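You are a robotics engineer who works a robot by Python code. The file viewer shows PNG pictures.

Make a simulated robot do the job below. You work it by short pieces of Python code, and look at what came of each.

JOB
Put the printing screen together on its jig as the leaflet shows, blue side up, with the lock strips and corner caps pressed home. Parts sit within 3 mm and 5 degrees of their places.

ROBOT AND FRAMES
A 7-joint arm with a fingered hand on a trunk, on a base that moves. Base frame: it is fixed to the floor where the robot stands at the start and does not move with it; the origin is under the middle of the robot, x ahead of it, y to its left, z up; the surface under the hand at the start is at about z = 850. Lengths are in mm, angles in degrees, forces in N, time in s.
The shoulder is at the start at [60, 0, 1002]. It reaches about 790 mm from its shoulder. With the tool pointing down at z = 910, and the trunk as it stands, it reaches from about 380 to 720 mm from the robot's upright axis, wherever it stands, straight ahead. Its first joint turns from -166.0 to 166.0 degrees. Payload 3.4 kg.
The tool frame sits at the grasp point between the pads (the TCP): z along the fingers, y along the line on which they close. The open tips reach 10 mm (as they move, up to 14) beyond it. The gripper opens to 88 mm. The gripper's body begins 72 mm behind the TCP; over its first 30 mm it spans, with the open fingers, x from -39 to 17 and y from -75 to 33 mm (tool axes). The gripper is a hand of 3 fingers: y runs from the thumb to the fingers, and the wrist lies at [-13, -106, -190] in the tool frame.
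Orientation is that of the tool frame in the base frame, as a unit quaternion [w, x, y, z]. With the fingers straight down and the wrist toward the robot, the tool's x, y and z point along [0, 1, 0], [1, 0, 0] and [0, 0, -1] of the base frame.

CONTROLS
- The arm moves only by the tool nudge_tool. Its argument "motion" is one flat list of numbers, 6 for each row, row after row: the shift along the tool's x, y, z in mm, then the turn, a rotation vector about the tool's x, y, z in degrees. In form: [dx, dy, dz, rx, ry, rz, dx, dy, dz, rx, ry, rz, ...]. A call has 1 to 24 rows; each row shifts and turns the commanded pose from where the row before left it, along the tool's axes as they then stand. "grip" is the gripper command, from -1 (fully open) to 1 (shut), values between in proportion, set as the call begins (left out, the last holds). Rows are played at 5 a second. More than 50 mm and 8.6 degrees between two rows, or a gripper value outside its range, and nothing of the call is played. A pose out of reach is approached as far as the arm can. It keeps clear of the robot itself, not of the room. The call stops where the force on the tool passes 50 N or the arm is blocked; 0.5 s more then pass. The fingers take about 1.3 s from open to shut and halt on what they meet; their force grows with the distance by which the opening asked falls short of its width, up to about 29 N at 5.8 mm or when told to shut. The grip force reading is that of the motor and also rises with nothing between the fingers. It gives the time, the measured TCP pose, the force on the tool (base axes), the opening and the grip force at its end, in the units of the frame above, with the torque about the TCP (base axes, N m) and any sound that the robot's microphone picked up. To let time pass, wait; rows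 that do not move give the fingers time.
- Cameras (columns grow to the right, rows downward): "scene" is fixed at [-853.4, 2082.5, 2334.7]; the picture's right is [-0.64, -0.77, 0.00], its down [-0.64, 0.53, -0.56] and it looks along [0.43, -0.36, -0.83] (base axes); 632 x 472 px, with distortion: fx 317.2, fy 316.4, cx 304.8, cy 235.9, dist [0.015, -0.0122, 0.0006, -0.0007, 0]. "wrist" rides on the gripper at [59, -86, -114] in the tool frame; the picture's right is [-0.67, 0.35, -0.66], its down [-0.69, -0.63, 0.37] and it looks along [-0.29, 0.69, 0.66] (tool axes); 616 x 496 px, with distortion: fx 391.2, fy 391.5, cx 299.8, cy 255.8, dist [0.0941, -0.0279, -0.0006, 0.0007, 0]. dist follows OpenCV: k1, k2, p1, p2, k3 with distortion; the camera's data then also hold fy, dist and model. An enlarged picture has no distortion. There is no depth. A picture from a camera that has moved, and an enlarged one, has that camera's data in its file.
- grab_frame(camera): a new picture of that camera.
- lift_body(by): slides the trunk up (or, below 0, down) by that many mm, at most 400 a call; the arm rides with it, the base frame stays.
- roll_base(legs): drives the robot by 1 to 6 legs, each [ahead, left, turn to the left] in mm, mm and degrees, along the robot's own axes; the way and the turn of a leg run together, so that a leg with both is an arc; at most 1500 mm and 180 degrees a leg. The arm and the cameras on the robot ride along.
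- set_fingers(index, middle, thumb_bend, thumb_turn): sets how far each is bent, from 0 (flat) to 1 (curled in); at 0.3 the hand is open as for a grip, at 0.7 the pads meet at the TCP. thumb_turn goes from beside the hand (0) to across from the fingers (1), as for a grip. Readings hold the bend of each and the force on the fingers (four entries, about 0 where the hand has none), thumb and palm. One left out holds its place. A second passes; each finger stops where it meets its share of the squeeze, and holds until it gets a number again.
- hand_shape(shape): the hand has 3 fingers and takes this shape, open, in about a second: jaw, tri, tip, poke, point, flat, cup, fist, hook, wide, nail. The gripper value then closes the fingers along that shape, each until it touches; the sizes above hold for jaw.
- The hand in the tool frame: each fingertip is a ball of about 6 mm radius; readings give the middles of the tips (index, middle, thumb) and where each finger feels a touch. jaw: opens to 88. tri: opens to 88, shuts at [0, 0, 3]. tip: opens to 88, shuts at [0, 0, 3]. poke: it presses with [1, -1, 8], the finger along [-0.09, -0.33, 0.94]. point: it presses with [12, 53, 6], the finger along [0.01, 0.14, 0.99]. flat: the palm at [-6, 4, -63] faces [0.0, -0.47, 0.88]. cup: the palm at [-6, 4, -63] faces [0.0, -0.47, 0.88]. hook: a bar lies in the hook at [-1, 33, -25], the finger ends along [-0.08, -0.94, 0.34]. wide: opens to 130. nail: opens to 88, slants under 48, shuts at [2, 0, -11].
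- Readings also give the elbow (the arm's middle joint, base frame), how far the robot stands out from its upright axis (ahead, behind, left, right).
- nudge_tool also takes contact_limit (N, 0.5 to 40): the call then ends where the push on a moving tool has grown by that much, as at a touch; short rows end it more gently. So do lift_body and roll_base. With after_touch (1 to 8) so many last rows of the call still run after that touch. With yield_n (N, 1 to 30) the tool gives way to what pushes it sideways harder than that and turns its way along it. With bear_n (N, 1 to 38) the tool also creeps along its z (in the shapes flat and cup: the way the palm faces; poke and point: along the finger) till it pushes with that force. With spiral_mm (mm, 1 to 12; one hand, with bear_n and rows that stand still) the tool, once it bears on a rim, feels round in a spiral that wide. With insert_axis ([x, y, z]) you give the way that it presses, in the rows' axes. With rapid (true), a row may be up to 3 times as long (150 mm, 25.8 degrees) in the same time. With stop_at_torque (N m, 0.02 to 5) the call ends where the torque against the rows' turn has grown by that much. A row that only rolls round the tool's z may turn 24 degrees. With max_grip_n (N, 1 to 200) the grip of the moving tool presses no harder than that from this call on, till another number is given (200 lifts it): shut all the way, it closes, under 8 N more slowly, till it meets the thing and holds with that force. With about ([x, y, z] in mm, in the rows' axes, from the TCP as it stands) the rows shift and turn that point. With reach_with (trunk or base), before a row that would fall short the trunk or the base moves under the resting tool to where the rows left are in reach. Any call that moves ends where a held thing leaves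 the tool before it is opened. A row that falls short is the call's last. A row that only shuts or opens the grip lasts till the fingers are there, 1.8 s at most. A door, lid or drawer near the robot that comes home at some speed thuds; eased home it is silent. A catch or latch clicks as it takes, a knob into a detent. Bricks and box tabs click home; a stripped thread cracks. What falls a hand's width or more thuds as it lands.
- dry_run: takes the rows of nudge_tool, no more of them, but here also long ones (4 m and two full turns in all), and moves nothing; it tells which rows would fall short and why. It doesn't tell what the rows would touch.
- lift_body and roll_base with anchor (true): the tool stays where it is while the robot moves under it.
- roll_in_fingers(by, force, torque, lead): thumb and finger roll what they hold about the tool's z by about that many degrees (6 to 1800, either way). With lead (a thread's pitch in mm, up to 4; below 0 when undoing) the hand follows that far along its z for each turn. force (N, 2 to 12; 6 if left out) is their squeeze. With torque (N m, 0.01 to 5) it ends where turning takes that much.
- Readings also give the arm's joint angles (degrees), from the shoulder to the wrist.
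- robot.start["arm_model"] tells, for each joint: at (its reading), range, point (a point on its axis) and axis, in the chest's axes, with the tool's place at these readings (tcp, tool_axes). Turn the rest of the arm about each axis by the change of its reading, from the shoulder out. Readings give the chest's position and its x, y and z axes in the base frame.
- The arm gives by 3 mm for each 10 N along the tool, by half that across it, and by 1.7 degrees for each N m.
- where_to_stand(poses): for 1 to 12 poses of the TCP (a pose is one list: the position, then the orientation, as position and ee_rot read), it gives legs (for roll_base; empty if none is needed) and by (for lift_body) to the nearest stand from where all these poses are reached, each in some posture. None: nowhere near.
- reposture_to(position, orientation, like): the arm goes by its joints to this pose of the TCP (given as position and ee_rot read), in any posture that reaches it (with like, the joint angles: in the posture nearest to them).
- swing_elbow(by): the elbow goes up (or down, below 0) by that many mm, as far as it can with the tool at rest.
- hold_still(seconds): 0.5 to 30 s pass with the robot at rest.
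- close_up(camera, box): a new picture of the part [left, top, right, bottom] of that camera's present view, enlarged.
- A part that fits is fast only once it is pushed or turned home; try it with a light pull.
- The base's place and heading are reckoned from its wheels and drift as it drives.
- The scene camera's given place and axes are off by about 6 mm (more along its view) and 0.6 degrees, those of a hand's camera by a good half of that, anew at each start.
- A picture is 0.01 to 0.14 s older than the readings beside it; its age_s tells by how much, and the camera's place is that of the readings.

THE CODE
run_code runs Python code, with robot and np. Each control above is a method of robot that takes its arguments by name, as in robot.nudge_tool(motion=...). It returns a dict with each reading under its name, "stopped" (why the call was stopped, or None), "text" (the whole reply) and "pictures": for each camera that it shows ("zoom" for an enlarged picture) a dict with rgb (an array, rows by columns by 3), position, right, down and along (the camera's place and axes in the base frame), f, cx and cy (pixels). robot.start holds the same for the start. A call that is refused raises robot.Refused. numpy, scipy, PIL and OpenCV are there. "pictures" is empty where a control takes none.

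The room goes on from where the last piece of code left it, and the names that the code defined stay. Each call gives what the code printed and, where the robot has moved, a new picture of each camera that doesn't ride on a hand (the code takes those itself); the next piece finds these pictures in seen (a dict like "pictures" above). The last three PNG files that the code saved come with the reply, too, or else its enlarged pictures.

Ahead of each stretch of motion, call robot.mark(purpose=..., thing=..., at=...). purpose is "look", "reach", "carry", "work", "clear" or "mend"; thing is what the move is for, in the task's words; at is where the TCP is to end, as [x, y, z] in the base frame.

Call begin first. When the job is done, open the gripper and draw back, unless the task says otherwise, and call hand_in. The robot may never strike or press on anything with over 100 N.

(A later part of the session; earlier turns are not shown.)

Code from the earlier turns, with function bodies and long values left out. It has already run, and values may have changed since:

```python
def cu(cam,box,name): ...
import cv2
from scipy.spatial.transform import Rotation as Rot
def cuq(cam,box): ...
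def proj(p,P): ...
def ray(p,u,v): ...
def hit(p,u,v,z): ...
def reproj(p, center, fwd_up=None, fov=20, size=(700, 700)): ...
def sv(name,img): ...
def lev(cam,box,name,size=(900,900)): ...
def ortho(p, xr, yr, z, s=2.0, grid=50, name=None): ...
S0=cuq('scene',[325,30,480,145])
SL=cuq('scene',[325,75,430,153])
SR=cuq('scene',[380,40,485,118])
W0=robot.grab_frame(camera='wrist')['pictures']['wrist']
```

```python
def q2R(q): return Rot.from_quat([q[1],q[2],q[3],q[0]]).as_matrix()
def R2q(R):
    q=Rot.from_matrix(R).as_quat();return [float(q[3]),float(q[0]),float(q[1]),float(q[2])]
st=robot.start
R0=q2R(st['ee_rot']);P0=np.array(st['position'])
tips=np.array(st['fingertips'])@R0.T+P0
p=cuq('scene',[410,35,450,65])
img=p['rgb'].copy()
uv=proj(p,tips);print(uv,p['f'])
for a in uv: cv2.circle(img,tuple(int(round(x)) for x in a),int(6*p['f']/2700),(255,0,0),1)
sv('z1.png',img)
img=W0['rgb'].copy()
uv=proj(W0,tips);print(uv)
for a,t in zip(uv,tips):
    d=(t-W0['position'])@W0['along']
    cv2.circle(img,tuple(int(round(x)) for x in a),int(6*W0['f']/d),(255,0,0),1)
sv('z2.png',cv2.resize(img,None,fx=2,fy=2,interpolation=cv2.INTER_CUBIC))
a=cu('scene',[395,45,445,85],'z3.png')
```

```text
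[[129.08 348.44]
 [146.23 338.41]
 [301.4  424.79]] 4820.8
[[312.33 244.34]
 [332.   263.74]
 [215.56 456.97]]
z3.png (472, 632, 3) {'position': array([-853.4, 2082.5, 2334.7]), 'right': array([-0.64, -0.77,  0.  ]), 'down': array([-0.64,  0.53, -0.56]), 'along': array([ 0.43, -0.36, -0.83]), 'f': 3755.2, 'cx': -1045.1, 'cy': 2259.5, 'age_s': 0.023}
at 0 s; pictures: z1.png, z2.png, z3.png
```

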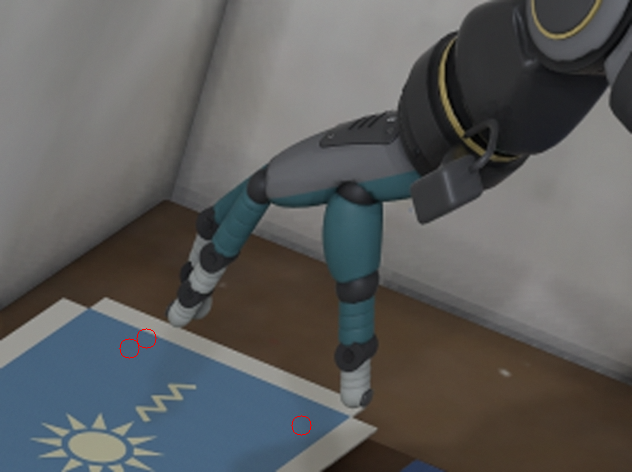

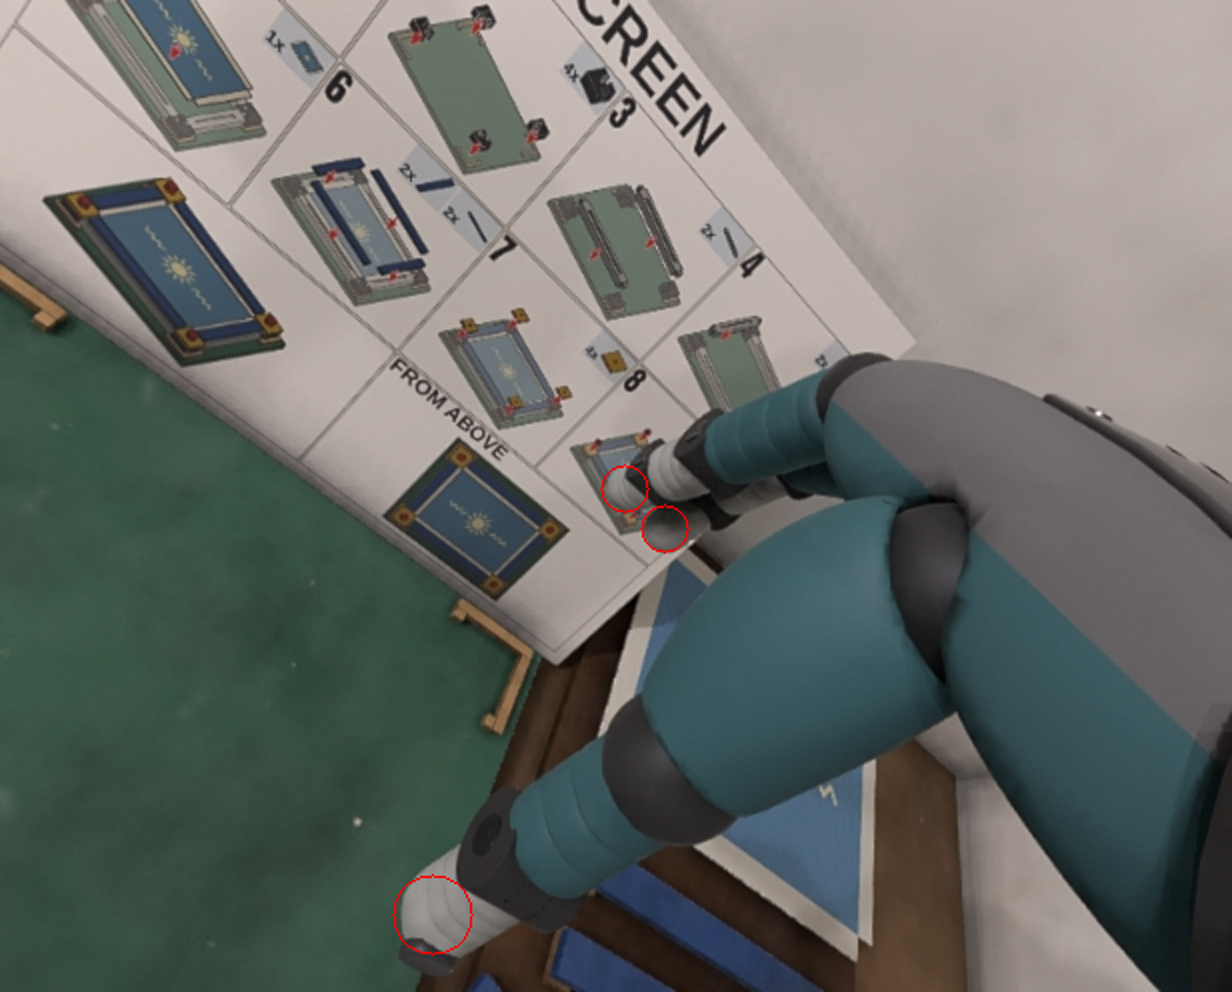

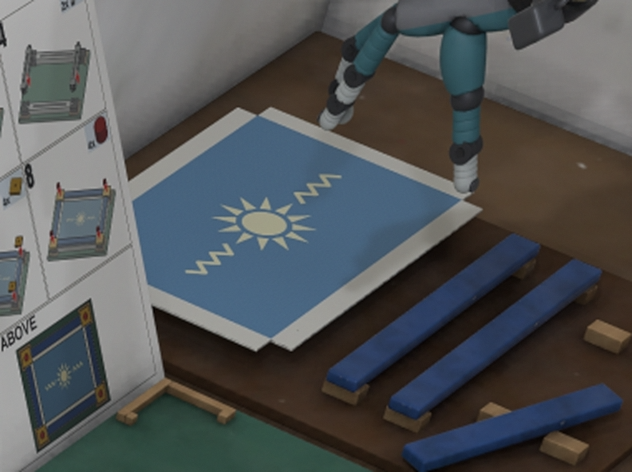

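```python
obs=np.array([[179,315],[200,305],[353,396]])
A_=np.array([ray(p,*o) for o in obs]);B_=np.array([(t-p['position'])/np.linalg.norm(t-p['position']) for t in tips])
a_=A_.mean(0);b_=B_.mean(0);a_/=np.linalg.norm(a_);b_/=np.linalg.norm(b_)
Rs=Rot.from_rotvec(np.cross(a_,b_)).as_matrix()
def sfix(p):
    q=dict(p)
    for k in('right','down','along'): q[k]=Rs@p[k]
    return q
def tri(*rs):
    A=np.zeros((3,3));b=np.zeros(3)
    for o,d in rs:
        M=np.eye(3)-np.outer(d,d);A+=M;b+=M@o
    X=np.linalg.solve(A,b)
    return X,[round(float(np.linalg.norm(np.cross(X-o,d))),2) for o,d in rs]
def rr(p,u,v): return (p['position'],ray(p,u,v))
sa=sfix(a)
print('mesh blue corner near right',tri(rr(sa,461,199),rr(W0,857/2,930/2)))
print('nest FR outer top',tri(rr(sa,165,380),rr(W0,531/2,653/2)))
print('nest FR end',tri(rr(sa,236,410),rr(W0,503/2,725/2)))
print('strip2 end',tri(rr(sa,388,403),rr(W0,566/2,928/2)))
S0f=sfix(S0);SLf=sfix(SL);SRf=sfix(SR)
ortho(S0f,[150,900],[-800,650],870,s=1.0,name='z1.png')
wa=cuq('wrist',[190,250,340,400]);sv('z2.png',wa)
wb=cuq('wrist',[300,340,500,496]);sv('z3.png',wb)
```

```text
mesh blue corner near right (array([ 582.29, -499.23,  897.07]), [0.55, 0.55])
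nest FR outer top (array([ 582.6 , -186.11,  875.28]), [1.59, 1.59])
nest FR end (array([ 527.32, -191.07,  878.5 ]), [1.55, 1.55])
strip2 end (array([ 465.32, -282.68,  875.87]), [0.8, 0.8])
at 0 s; pictures: z1.png, z2.png, z3.png
```

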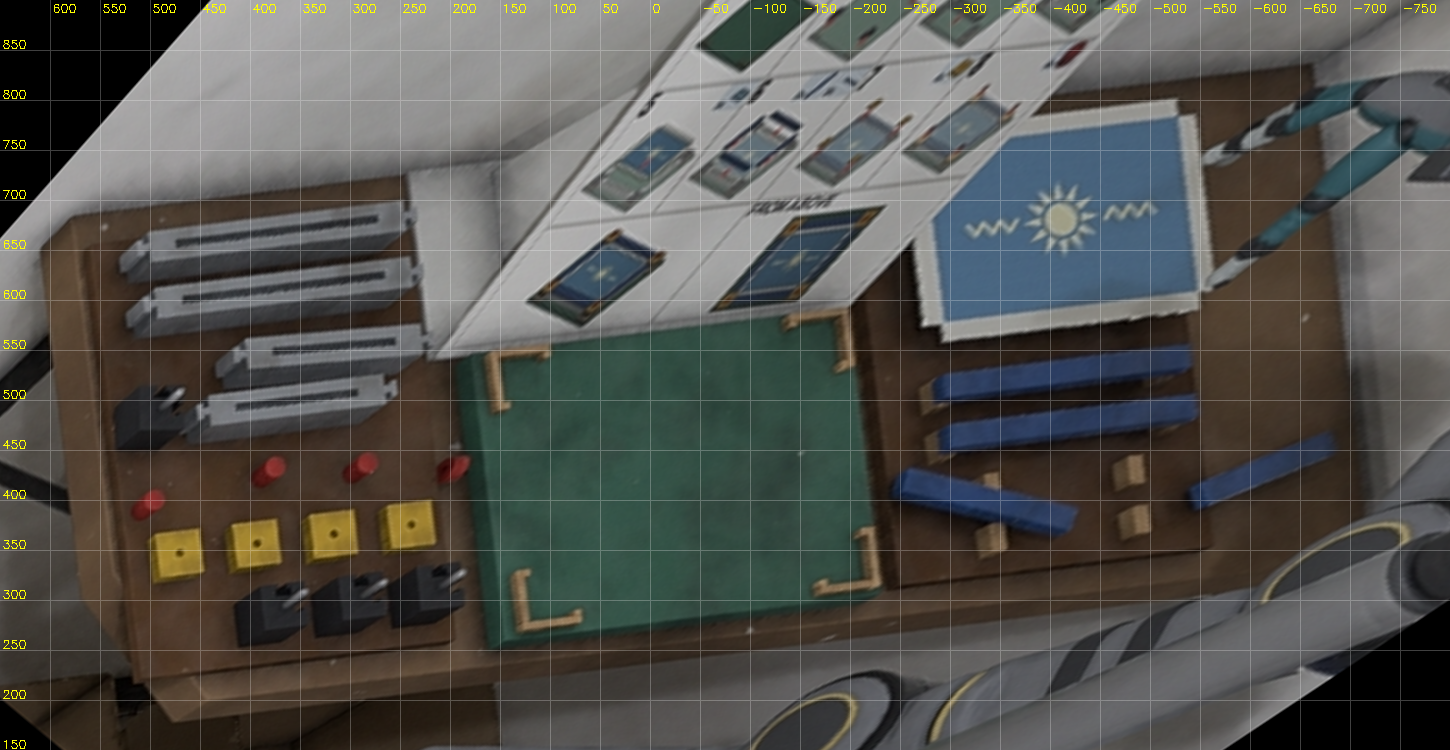

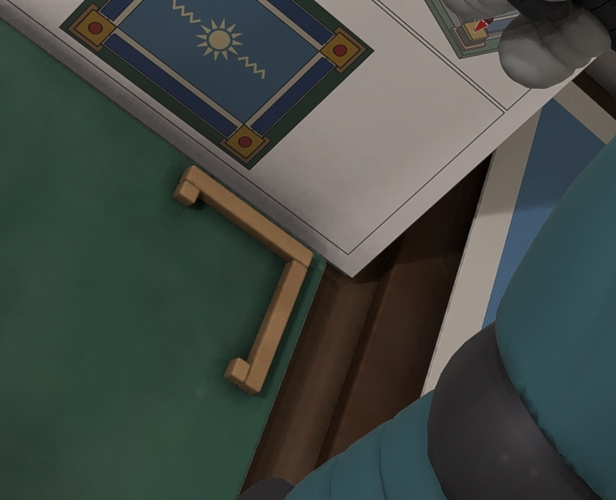

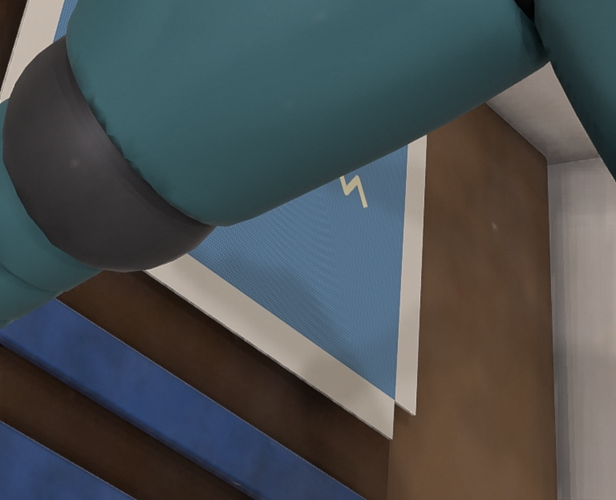

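```python
RD=np.array([[0,1,0],[1,0,0],[0,0,-1]],float)
def Rz(a): return Rot.from_euler('z',a,degrees=True).as_matrix()
def Rx(a): return Rot.from_euler('x',a,degrees=True).as_matrix()
def Ry(a): return Rot.from_euler('y',a,degrees=True).as_matrix()
def RY(yaw): return Rz(yaw)@RD
JY=6.3
pts=dict(B1=(300,231,875),B2=(290,308,875),B3=(281,385,875),B4=(479,510,875),FL=(520,132,888),FR=(552,-161,888),NR=(337,-188,888),NL=(303,107,888),
 RL1=(660,395,872),RL2=(603,388,872),RS1=(548,330,872),far=(536,-15,885),near=(320,-40,885),left=(411,120,885),right=(445,-175,885),SS2=(435,-620,862),SL1=(520,-400,872))
for k,P in pts.items():
    out=[]
    for yaw in(-90,0,90):
        r=robot.where_to_stand(poses=[list(P)+R2q(RY(yaw+JY))])
        out.append((yaw,r.get('legs'),r.get('by')))
    print(k,out)
print(r['text'])
```

```text
B1 [(-90, [], 0.0), (0, [], 0.0), (90, [], 0.0)]
B2 [(-90, [], 0.0), (0, [], 0.0), (90, [], 0.0)]
B3 [(-90, [[0.0, 75.0, 0.0]], 0.0), (0, [], 0.0), (90, [], 0.0)]
B4 [(-90, [[75.0, 375.0, 0.0]], -100.0), (0, [[0.0, 150.0, 0.0]], 0.0), (90, [[75.0, 225.0, 0.0]], -100.0)]
FL [(-90, [[0.0, 150.0, 0.0]], 0.0), (0, [], 0.0), (90, [[75.0, 0.0, 0.0]], -100.0)]
FR [(-90, [[75.0, 0.0, 0.0]], -100.0), (0, [], 0.0), (90, [[75.0, -150.0, 0.0]], -100.0)]
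NR [(-90, [], 0.0), (0, [], 0.0), (90, [], 0.0)]
NL [(-90, [], 0.0), (0, [], -100.0), (90, [], 0.0)]
RL1 [(-90, [[150.0, 525.0, 0.0]], -100.0), (0, [[75.0, 300.0, 0.0]], -100.0), (90, [[225.0, 450.0, 0.0], [0.0, 0.0, 15.0]], -100.0)]
RL2 [(-90, [[150.0, 525.0, 0.0]], -100.0), (0, [[75.0, 150.0, 0.0]], -100.0), (90, [[225.0, 525.0, 0.0]], -100.0)]
RS1 [(-90, [[75.0, 300.0, 0.0]], -100.0), (0, [[0.0, 75.0, 0.0]], 0.0), (90, [[75.0, 150.0, 0.0]], -100.0)]
far [(-90, [], 100.0), (0, [], 0.0), (90, [[75.0, -75.0, 0.0]], -100.0)]
near [(-90, [], 0.0), (0, [[-75.0, 0.0, 0.0]], 0.0), (90, [], 0.0)]
left [(-90, [], 0.0), (0, [], 0.0), (90, [], 0.0)]
right [(-90, [], 0.0), (0, [], 0.0), (90, [[0.0, -75.0, 0.0]], 0.0)]
SS2 [(-90, [[75.0, -150.0, 0.0]], -100.0), (0, [[0.0, -150.0, 0.0], [0.0, 0.0, -30.0]], 0.0), (90, [[375.0, -1200.0, 0.0], [0.0, 0.0, 15.0]], 0.0)]
SL1 [(-90, [[75.0, -75.0, 0.0]], -100.0), (0, [[0.0, -150.0, 0.0]], 0.0), (90, None, None)]
legs: None
by: None
at 0 s; pictures: scene
```

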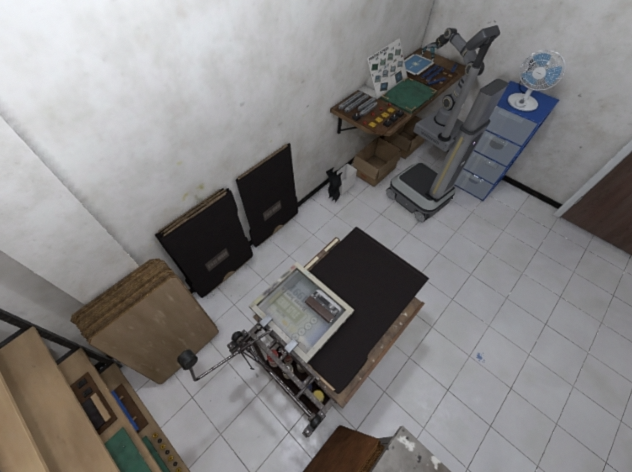

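```python
pf=sfix(cuq('scene',[330,20,570,240]))
sv('z1.png',cv2.resize(pf['rgb'],None,fx=1.8,fy=1.8,interpolation=cv2.INTER_CUBIC))
ortho(pf,[-700,900],[-1000,1000],0,s=0.65,grid=100,name='z2.png')
pg=sfix(cuq('scene',[380,90,500,225]))
sv('z3.png',cv2.resize(pg['rgb'],None,fx=1.8,fy=1.8,interpolation=cv2.INTER_CUBIC))
```

```text
at 0 s; pictures: z1.png, z2.png, z3.png
```

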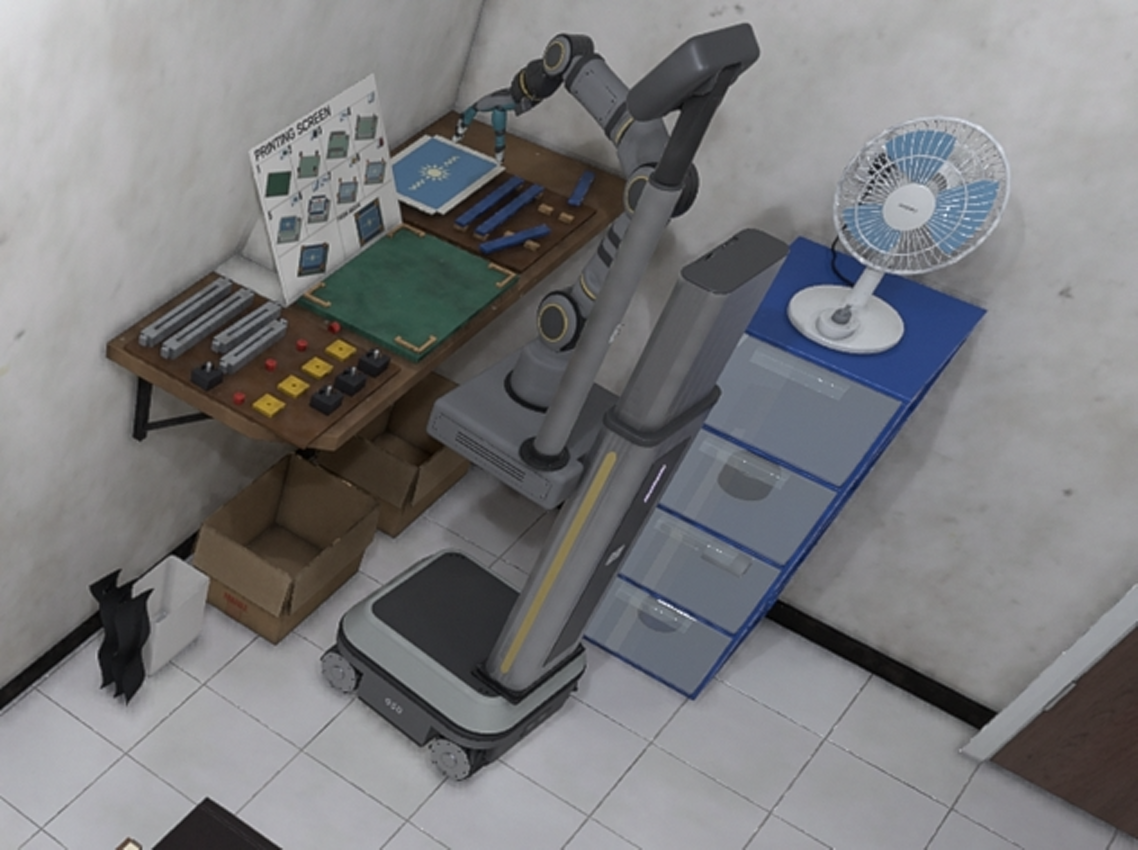

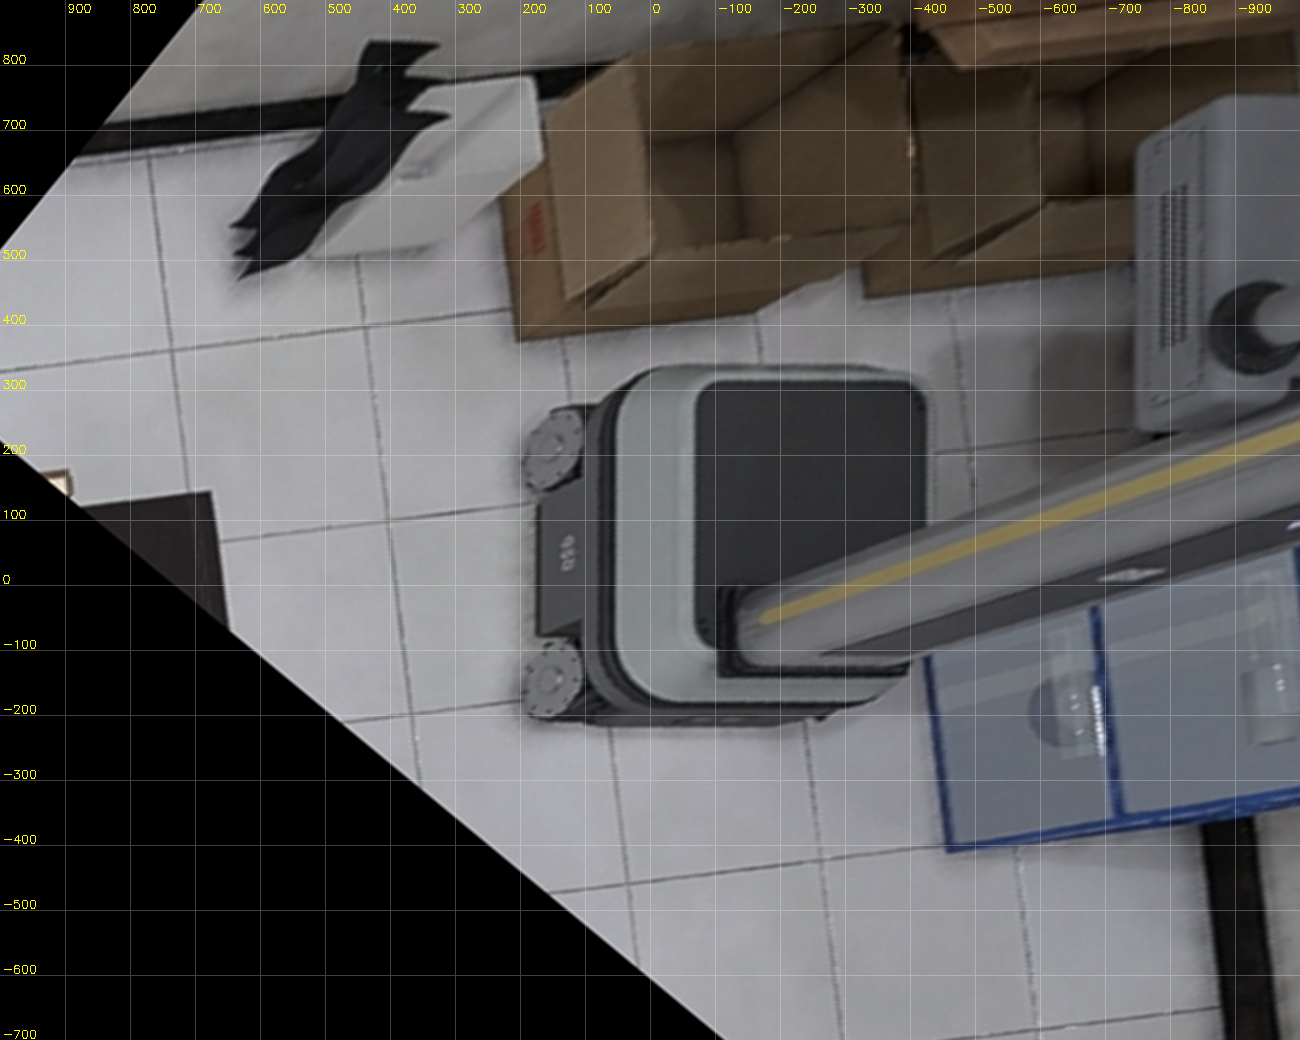

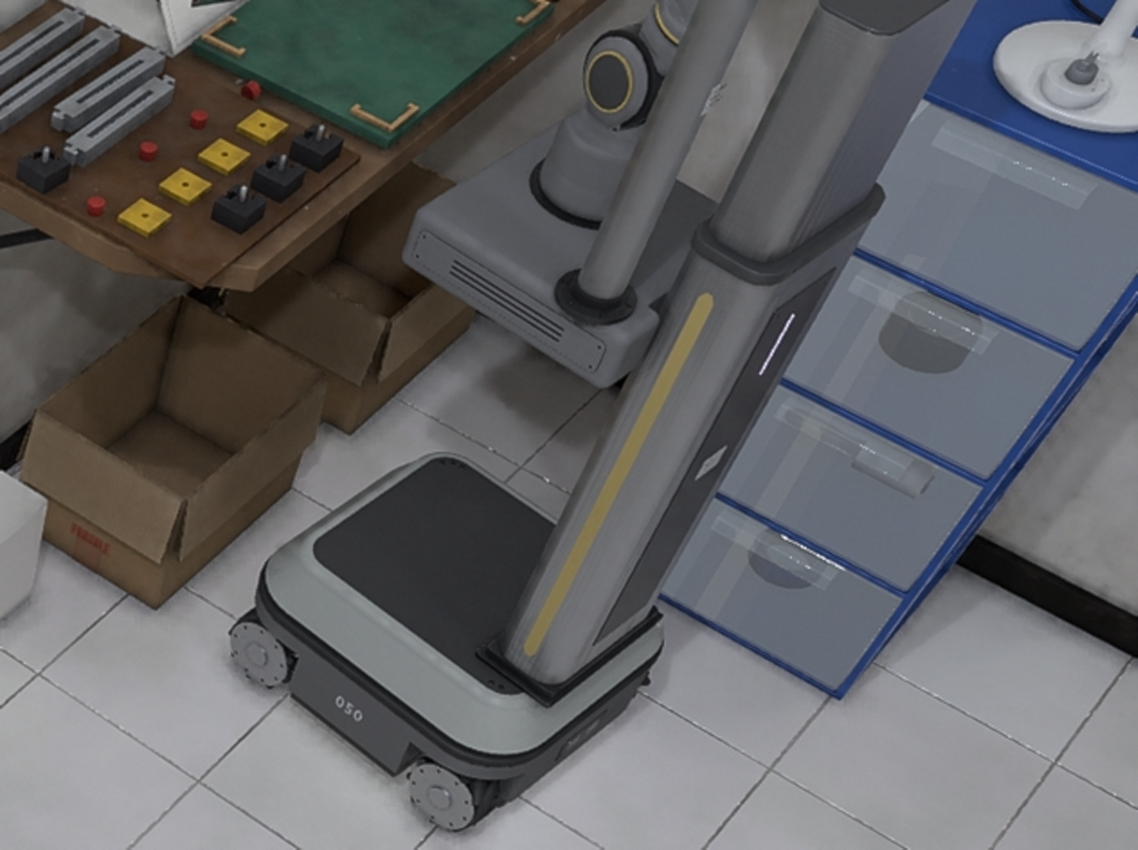

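```python
p1=sfix(cuq('scene',[360,35,420,100]))
LT=tri(rr(p1,387,21),rr(W0,915/2,343/2));LB=tri(rr(p1,441,306),rr(W0,557/2,665/2))
print('leaf top right',LT,'bottom right',LB)
am=st['arm_model']
AX=np.array(am['axis']);PT=np.array(am['point']);Q0=np.array(am['at']);RG=np.array(am['range'])
T0=np.eye(4);T0[:3,:3]=np.array(am['tool_axes']).T;T0[:3,3]=am['tcp']
def fk(q,full=False):
    T=np.eye(4);ax=[];pt=[]
    for i in range(7):
        ax.append(T[:3,:3]@AX[i]);pt.append(T[:3,:3]@PT[i]+T[:3,3])
        R=Rot.from_rotvec(AX[i]/np.linalg.norm(AX[i])*np.radians(q[i]-Q0[i])).as_matrix()
        M=np.eye(4);M[:3,:3]=R;M[:3,3]=PT[i]-R@PT[i];T=T@M
    T=T@T0
    return (T,np.array(ax),np.array(pt)) if full else T
def ik(P,R,q0,base=(0,0,0),cz=1001.8,it=80):
    Rb=Rz(base[2]);P=Rb.T@(np.array(P,float)-[base[0],base[1],cz]);R=Rb.T@R
    q=np.array(q0,float)
    for k in range(it):
        T,ax,pt=fk(q,True)
        e=np.r_[P-T[:3,3],200*Rot.from_matrix(R@T[:3,:3].T).as_rotvec()]
        if np.linalg.norm(e)<0.2:break
        J=np.vstack([np.cross(ax,T[:3,3]-pt).T,200*ax.T])
        Wt=np.diag(np.clip(np.minimum(q-RG[:,0],RG[:,1]-q)/20,0.05,1))
        e=e*min(1,60/np.linalg.norm(e))
        dq=Wt@J.T@np.linalg.solve(J@Wt@J.T+25*np.eye(6),e)
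        q=np.clip(q+np.degrees(dq),RG[:,0],RG[:,1])
    return q,np.linalg.norm(e),fk(q,True)[2][3]
def wristd(P,R,base,cz=1001.8):
    w=np.array(P)+R@[-13,-106,-190];s=np.array([base[0],base[1],cz])+Rz(base[2])@[60,0,0]
    return np.linalg.norm(w-s)
# elbow angle against wrist distance
for j4 in(2,20,40,60,100,130,147):
    q=Q0.copy();q[3]=j4;T,ax,pt=fk(q,True);print(j4,np.linalg.norm(pt[5]-pt[1]))
for base in[(0,0,0),(30,80,0),(30,150,0),(20,220,0),(20,300,0),(60,-100,0)]:
    print(base,{k:[int(wristd(P,RY(JY+y),base)) for y in(-90,0,90)] for k,P in pts.items()})
```

```text
leaf top right (array([ 753.02, -199.75, 1113.63]), [1.83, 1.83]) bottom right (array([ 601.51, -215.02,  857.5 ]), [1.03, 1.03])
2 572.06820539331
20 574.2507498683121
40 560.2279333760495
60 529.3265946434532
100 421.2659756035367
130 306.80881992185755
147 232.9116420600758
(0, 0, 0) {'B1': [403, 255, 300], 'B2': [464, 316, 332], 'B3': [530, 384, 378], 'B4': [732, 582, 604], 'FL': [501, 379, 491], 'FR': [477, 436, 585], 'NR': [276, 284, 426], 'NL': [313, 178, 278], 'RL1': [764, 622, 691], 'RL2': [717, 573, 637], 'RS1': [637, 494, 563], 'far': [465, 381, 519], 'near': [254, 184, 327], 'left': [402, 274, 382], 'right': [374, 352, 500], 'SS2': [625, 701, 828], 'SL1': [529, 557, 701]}
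(30, 80, 0) {'B1': [321, 176, 247], 'B2': [380, 233, 264], 'B3': [446, 300, 301], 'B4': [649, 499, 530], 'FL': [441, 335, 463], 'FR': [464, 452, 601], 'NR': [286, 334, 466], 'NL': [241, 133, 261], 'RL1': [690, 552, 633], 'RL2': [641, 501, 578], 'RS1': [562, 424, 507], 'far': [427, 369, 516], 'near': [218, 205, 346], 'left': [337, 229, 358], 'right': [370, 382, 527], 'SS2': [678, 765, 886], 'SL1': [556, 603, 742]}
(30, 150, 0) {'B1': [269, 135, 243], 'B2': [321, 176, 239], 'B3': [382, 236, 260], 'B4': [593, 444, 490], 'FL': [421, 337, 476], 'FR': [489, 496, 643], 'NR': [331, 397, 524], 'NL': [212, 149, 289], 'RL1': [650, 519, 614], 'RL2': [599, 465, 557], 'RS1': [521, 391, 492], 'far': [432, 397, 546], 'near': [234, 259, 395], 'left': [314, 235, 377], 'right': [404, 436, 577], 'SS2': [740, 831, 950], 'SL1': [605, 663, 798]}
(20, 220, 0) {'B1': [235, 132, 269], 'B2': [274, 138, 243], 'B3': [327, 182, 242], 'B4': [547, 401, 466], 'FL': [422, 362, 508], 'FR': [531, 552, 698], 'NR': [390, 465, 589], 'NL': [212, 197, 337], 'RL1': [624, 502, 611], 'RL2': [570, 447, 554], 'RS1': [496, 378, 496], 'far': [456, 443, 592], 'near': [275, 323, 455], 'left': [315, 269, 416], 'right': [453, 499, 637], 'SS2': [808, 901, 1018], 'SL1': [665, 729, 862]}
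(20, 300, 0) {'B1': [208, 161, 306], 'B2': [225, 124, 261], 'B3': [266, 130, 235], 'B4': [492, 354, 441], 'FL': [427, 394, 543], 'FR': [577, 614, 755], 'NR': [455, 540, 659], 'NL': [230, 259, 394], 'RL1': [593, 485, 607], 'RL2': [537, 428, 551], 'RS1': [467, 369, 501], 'far': [485, 494, 641], 'near': [327, 395, 521], 'left': [324, 314, 460], 'right': [508, 568, 701], 'SS2': [881, 978, 1093], 'SL1': [729, 800, 930]}
(60, -100, 0) {'B1': [466, 322, 312], 'B2': [535, 394, 366], 'B3': [607, 468, 428], 'B4': [790, 641, 638], 'FL': [509, 369, 449], 'FR': [416, 347, 491], 'NR': [207, 176, 317], 'NL': [357, 212, 243], 'RL1': [792, 644, 689], 'RL2': [751, 601, 639], 'RS1': [671, 522, 561], 'far': [440, 326, 446], 'near': [251, 125, 240], 'left': [425, 280, 344], 'right': [310, 253, 399], 'SS2': [509, 586, 712], 'SL1': [427, 443, 589]}
at 0 s; pictures: 083_zoom.png
```

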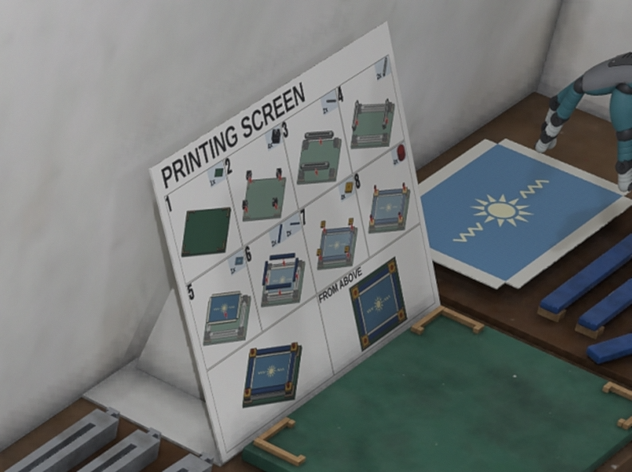

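```python
from scipy.spatial.transform import Slerp
CAMP=np.array([59.,-86,-114])
cur={}
def upd(r):
    if 'position' in r and 'ee_rot' in r:
        cur['P']=np.array(r['position'],float);cur['R']=q2R(r['ee_rot']);cur['r']=r
    return r
upd(st)
def yawof(R): return np.degrees(np.arctan2(R[1,1],R[0,1]))
def show(r,extra=()):
    R=q2R(r['ee_rot'])
    tilt=Rot.from_matrix(R@RY(yawof(R)).T).as_rotvec(degrees=True)
    print('t',r['time'],'P',r['position'],'yaw %.2f'%yawof(R),'tilt',tilt[:2],'F',r['contact_force'],'T',r['torque'],'w',r['gripper_width'],'gf',r['grasp_force'],'stop:',r['stopped'])
    known=('time','position','ee_rot','contact_force','torque','gripper_width','grasp_force','shape','bend','finger forces','fingertips','joint angles','elbow','trunk travel','robot x','stands out','chest')
    for l in r['text'].split('\n'):
        if not l.startswith(known) or l.startswith(tuple(extra) or ('\0',)): print('   |',l)
def rows_from(poses,P=None,R=None):
    P=cur['P'].copy() if P is None else P;R=cur['R'].copy() if R is None else R
    m=[]
    for Pn,Rn in poses:
        m+=list(R.T@(Pn-P))+list(Rot.from_matrix(R.T@Rn).as_rotvec(degrees=True));P,R=Pn,Rn
    return [float(x) for x in m]
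def path(wps,v=42,w=8.0,blend=25,P=None,R=None,ease=True):
    P=cur['P'].copy() if P is None else P;R=cur['R'].copy() if R is None else R
    Ps=[P];Rs_=[R]
    for a,b in wps:
        Ps.append(np.array(a,float));Rs_.append(RY(b) if np.isscalar(b) else b)
    DP=[];DQ=[]
    for i in range(len(Ps)-1):
        rv=Rot.from_matrix(Rs_[i+1]@Rs_[i].T).as_rotvec()
        L=max(np.linalg.norm(Ps[i+1]-Ps[i]),np.degrees(np.linalg.norm(rv))*v/w,1e-3)
        n=max(2,int(L/0.5))
        for s in np.arange(n)/n:
            DP.append(Ps[i]+s*(Ps[i+1]-Ps[i]));DQ.append((i,s,rv))
    DP.append(Ps[-1]);DP=np.array(DP)
    Q=np.array([ (Rot.from_rotvec(rv*s)*Rot.from_matrix(Rs_[i])).as_quat() for i,s,rv in DQ]+[Rot.from_matrix(Rs_[-1]).as_quat()])
    for i in range(1,len(Q)):
        if Q[i]@Q[i-1]<0:Q[i]=-Q[i]
    X=np.c_[DP,Q]
    if len(wps)>1 and blend>0:
        k=int(blend*2);ker=np.ones(2*k+1)/(2*k+1)
        Xp=np.r_[np.repeat(X[:1],2*k,0),X,np.repeat(X[-1:],2*k,0)]
        X=np.stack([np.convolve(Xp[:,j],ker,'valid') for j in range(7)],1)
    X[:,3:]/=np.linalg.norm(X[:,3:],axis=1)[:,None]
    d=np.linalg.norm(np.diff(X[:,:3],axis=0),axis=1)/v
    a=np.degrees(2*np.linalg.norm(np.diff(X[:,3:],axis=0),axis=1))/w
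    s=np.r_[0,np.cumsum(np.maximum(d,a)+1e-9)]
    T=s[-1]
    n=1
    while True:
        wt=np.ones(n)
        if ease and n>=3: wt[0]=0.55;wt[-1]=0.4
        if ease and n>=6: wt[-2]=0.8
        if wt.sum()>=T:break
        n+=1
    ss=np.cumsum(wt)/wt.sum()*T
    out=[]
    for t in ss:
        x=np.array([np.interp(t,s,X[:,j]) for j in range(7)])
        out.append((x[:3],Rot.from_quat(x[3:]).as_matrix()))
    return out
def dry(wps,**k):
    ps=path(wps,**k)
    if len(ps)>24: ps=[ps[int(round(i))] for i in np.linspace(0,len(ps)-1,24)]
    r=robot.dry_run(motion=rows_from(ps,k.get('P'),k.get('R')));return r
def go(wps,grip=None,v=42,w=8.0,blend=25,pad=0,quiet=False,ease=True,**kw):
    ps=path(wps,v=v,w=w,blend=blend,ease=ease)
    m=rows_from(ps)+[0.0]*6*pad
    n=len(m)//6;parts=int(np.ceil(n/24));per=int(np.ceil(n/parts))
    for i in range(parts):
        a=dict(motion=m[i*per*6:(i+1)*per*6],**kw)
        if grip is not None and i==0:a['grip']=float(grip)
        r=upd(robot.nudge_tool(**a))
        if r['stopped']:break
    if not quiet:show(r)
    return r
def gv(wmm): return 1-wmm/44.
def mark(p,t,at): robot.mark(purpose=p,thing=t,at=[float(round(x,1)) for x in at])
LOG=[]
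def snap():
    p=robot.grab_frame(camera='wrist')['pictures']['wrist'];p['tP']=cur['P'].copy();p['tR']=cur['R'].copy();LOG.append(p);return p
W0['tP']=P0;W0['tR']=R0;LOG.append(W0)
print(dry([((335,70,1070),JY),((288,308,990),JY),((290,308,875),JY)])['text'])
```

```text
every row is in reach
fingertips at the last pose, as now bent (base frame): [[339.0, 317.0, 873.0], [342.0, 304.0, 872.0], [241.0, 301.0, 874.0]]
at 0 s; pictures: scene
```

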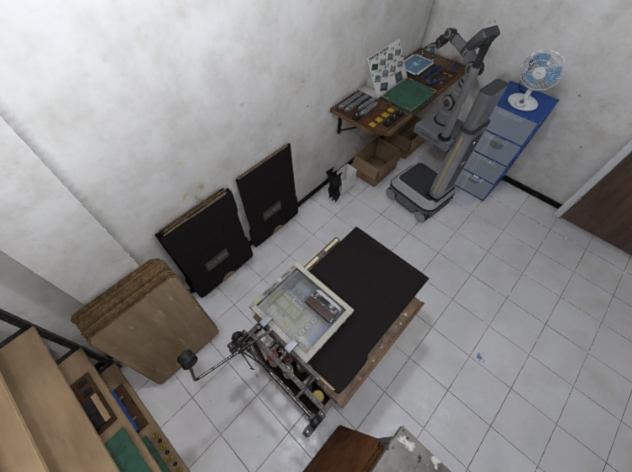

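```python
import time
def hires(n=3):
    w=snap();s=n
    W,H=616*s,496*s
    q=dict(position=w['position'],right=w['right'],down=w['down'],along=w['along'],f=391.2*s,cx=299.8*s+(s-1)/2,cy=255.8*s+(s-1)/2,tP=w['tP'],tR=w['tR'])
    acc=np.zeros((H,W,3),np.float32);wt=np.zeros((H,W),np.float32)
    for i in range(n):
        for j in range(n):
            box=[max(0,616*i/n-4),max(0,496*j/n-4),min(616,616*(i+1)/n+4),min(496,496*(j+1)/n+4)]
            z=cuq('wrist',box);k=q['f']/z['f']
            M=np.array([[k,0,q['cx']-k*z['cx']],[0,k,q['cy']-k*z['cy']]])
            h_,w_=z['rgb'].shape[:2]
            m=np.minimum.outer(np.minimum(np.arange(h_),np.arange(h_)[::-1]),np.minimum(np.arange(w_),np.arange(w_)[::-1])).astype(np.float32)
            m=np.clip(m-1,0,15)
            a=cv2.warpAffine(z['rgb'].astype(np.float32),M,(W,H),flags=cv2.INTER_CUBIC);b=cv2.warpAffine(m,M,(W,H))
            acc+=a*b[...,None];wt+=b
    q['rgb']=np.clip(acc/np.maximum(wt,1e-6)[...,None],0,255).astype(np.uint8)
    HI.append(q);return q
HI=[]
t=time.time();H0=hires();print(time.time()-t)
mark('reach','corner block',(290,308,875))
r=go([((335,70,1070),JY)],grip=gv(70))
H1=hires();sv('z1.png',cv2.resize(H1['rgb'],None,fx=0.66,fy=0.66,interpolation=cv2.INTER_AREA))
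```

```text
8.072403192520142
t 3.7 P [338.2, 69.7, 1070.6] yaw 6.65 tilt [-0.23 -0.26] F [0.1, 0.5, -0.3] T [0.0, 0.03, 0.0] w 70.5 gf 0.1 stop: None
   | joints allow a turn about the tool's z of: [120.0, -150.0]
at 4 s; pictures: scene, z1.png
```

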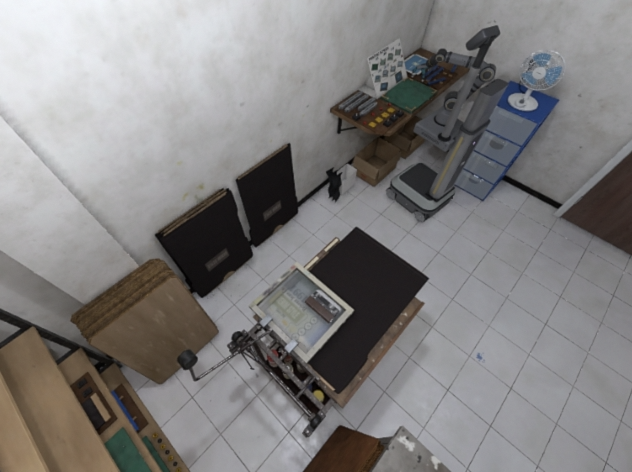

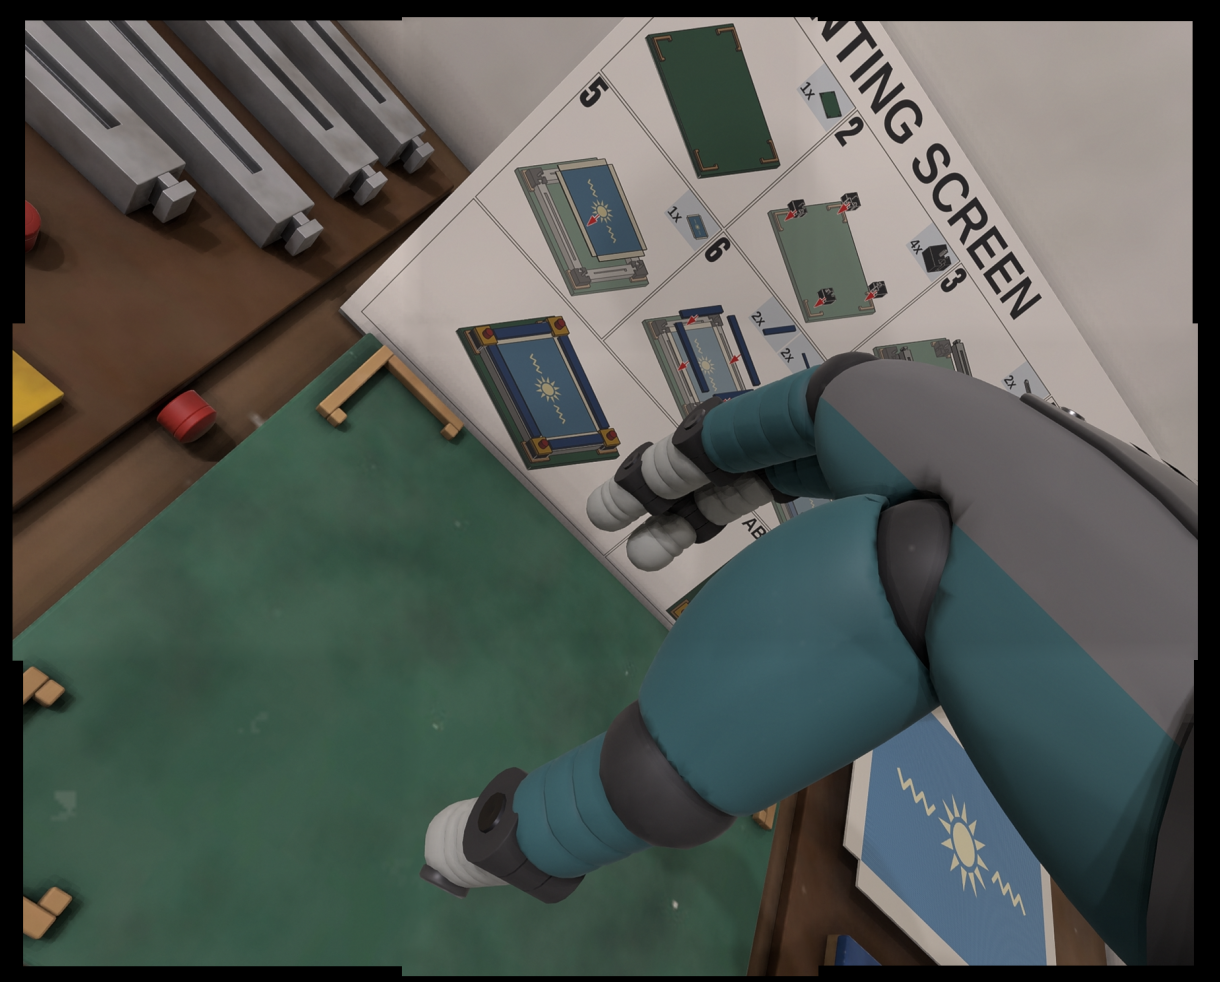

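```python
r=go([((285,300,965),JY)])
show(r,('joint angles','elbow','chest'))
H2=hires();sv('z1.png',cv2.resize(H2['rgb'],None,fx=0.66,fy=0.66,interpolation=cv2.INTER_AREA))
```

```text
t 5.9 P [283.1, 302.5, 965.6] yaw 6.24 tilt [ 0.25 -0.07] F [0.3, 0.1, 0.1] T [-0.01, 0.01, -0.01] w 70.5 gf 0.1 stop: None
   | joints allow a turn about the tool's z of: [110.0, -220.0]
t 5.9 P [283.1, 302.5, 965.6] yaw 6.24 tilt [ 0.25 -0.07] F [0.3, 0.1, 0.1] T [-0.01, 0.01, -0.01] w 70.5 gf 0.1 stop: None
   | joint angles: [-24.0, -7.7, 40.2, 122.4, -35.6, 48.3, 79.2]
   | elbow: [44.2, 16.0, 1263.8]
   | joints allow a turn about the tool's z of: [110.0, -220.0]
   | chest position: [-0.7, 0.4, 1001.7]
   | chest axes: [[1.0, 0.0, 0.0008], [0.0, 1.0, -0.0009], [-0.0008, 0.0009, 1.0]]
at 6 s; pictures: scene, z1.png
```

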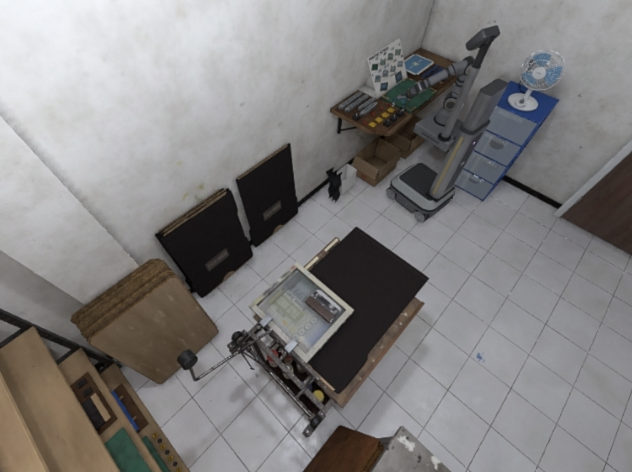

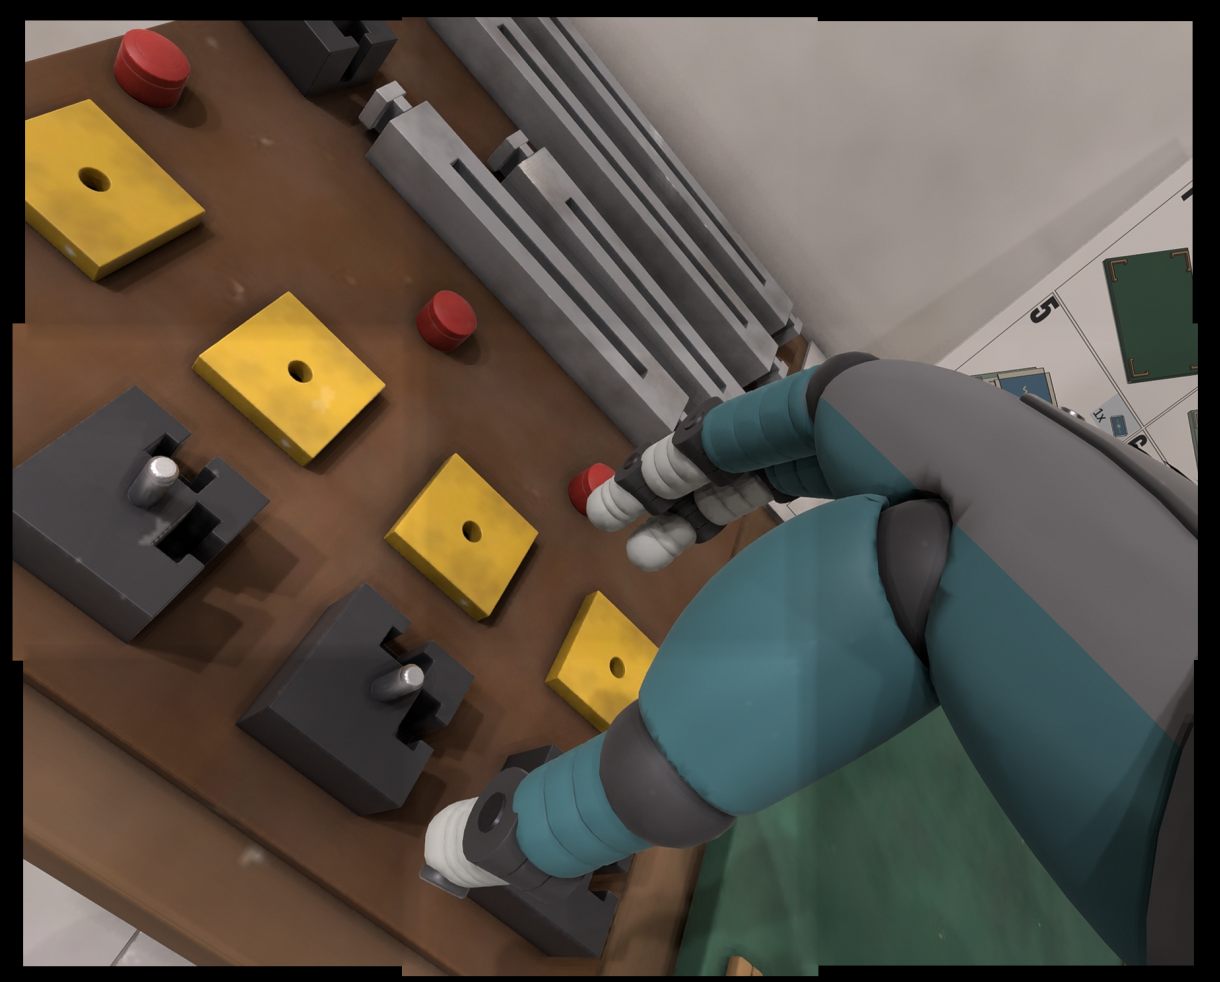

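```python
def zoomat(P,half,cam='wrist'):
    w=LOG[-1] if cam=='wrist' else SC
    uv=proj(w,P)[0];d=(np.array(P)-w['position'])@w['along'];h=half*w['f']/d
    H_,W_=w['rgb'].shape[:2]
    hx=h*W_/H_
    u=np.clip(uv[0],min(hx,W_/2),max(W_-hx,W_/2));v=np.clip(uv[1],min(h,H_/2),max(H_-h,H_/2))
    z=cuq(cam,[max(0,u-hx),max(0,v-h),min(W_,u+hx),min(H_,v+h)])
    if cam=='scene': return sfix(z)
    z['tP']=w['tP'];z['tR']=w['tR'];return z
SC=sfix(robot.grab_frame(camera='scene')['pictures']['scene'])
def gam(img,g=0.6): return (255*(img/255.)**g).astype(np.uint8)
zb=zoomat((290,308,875),42);sv('z1.png',cv2.resize(gam(zb['rgb']),None,fx=2,fy=2,interpolation=cv2.INTER_CUBIC))
zb3=zoomat((281,385,875),42);sv('z2.png',cv2.resize(gam(zb3['rgb']),None,fx=2,fy=2,interpolation=cv2.INTER_CUBIC))
zs=sfix(cuq('scene',[365,100,410,134]));sv('z3.png',cv2.resize(gam(zs['rgb']),None,fx=2,fy=2,interpolation=cv2.INTER_CUBIC))
```

```text
at 6 s; pictures: z1.png, z2.png, z3.png
```

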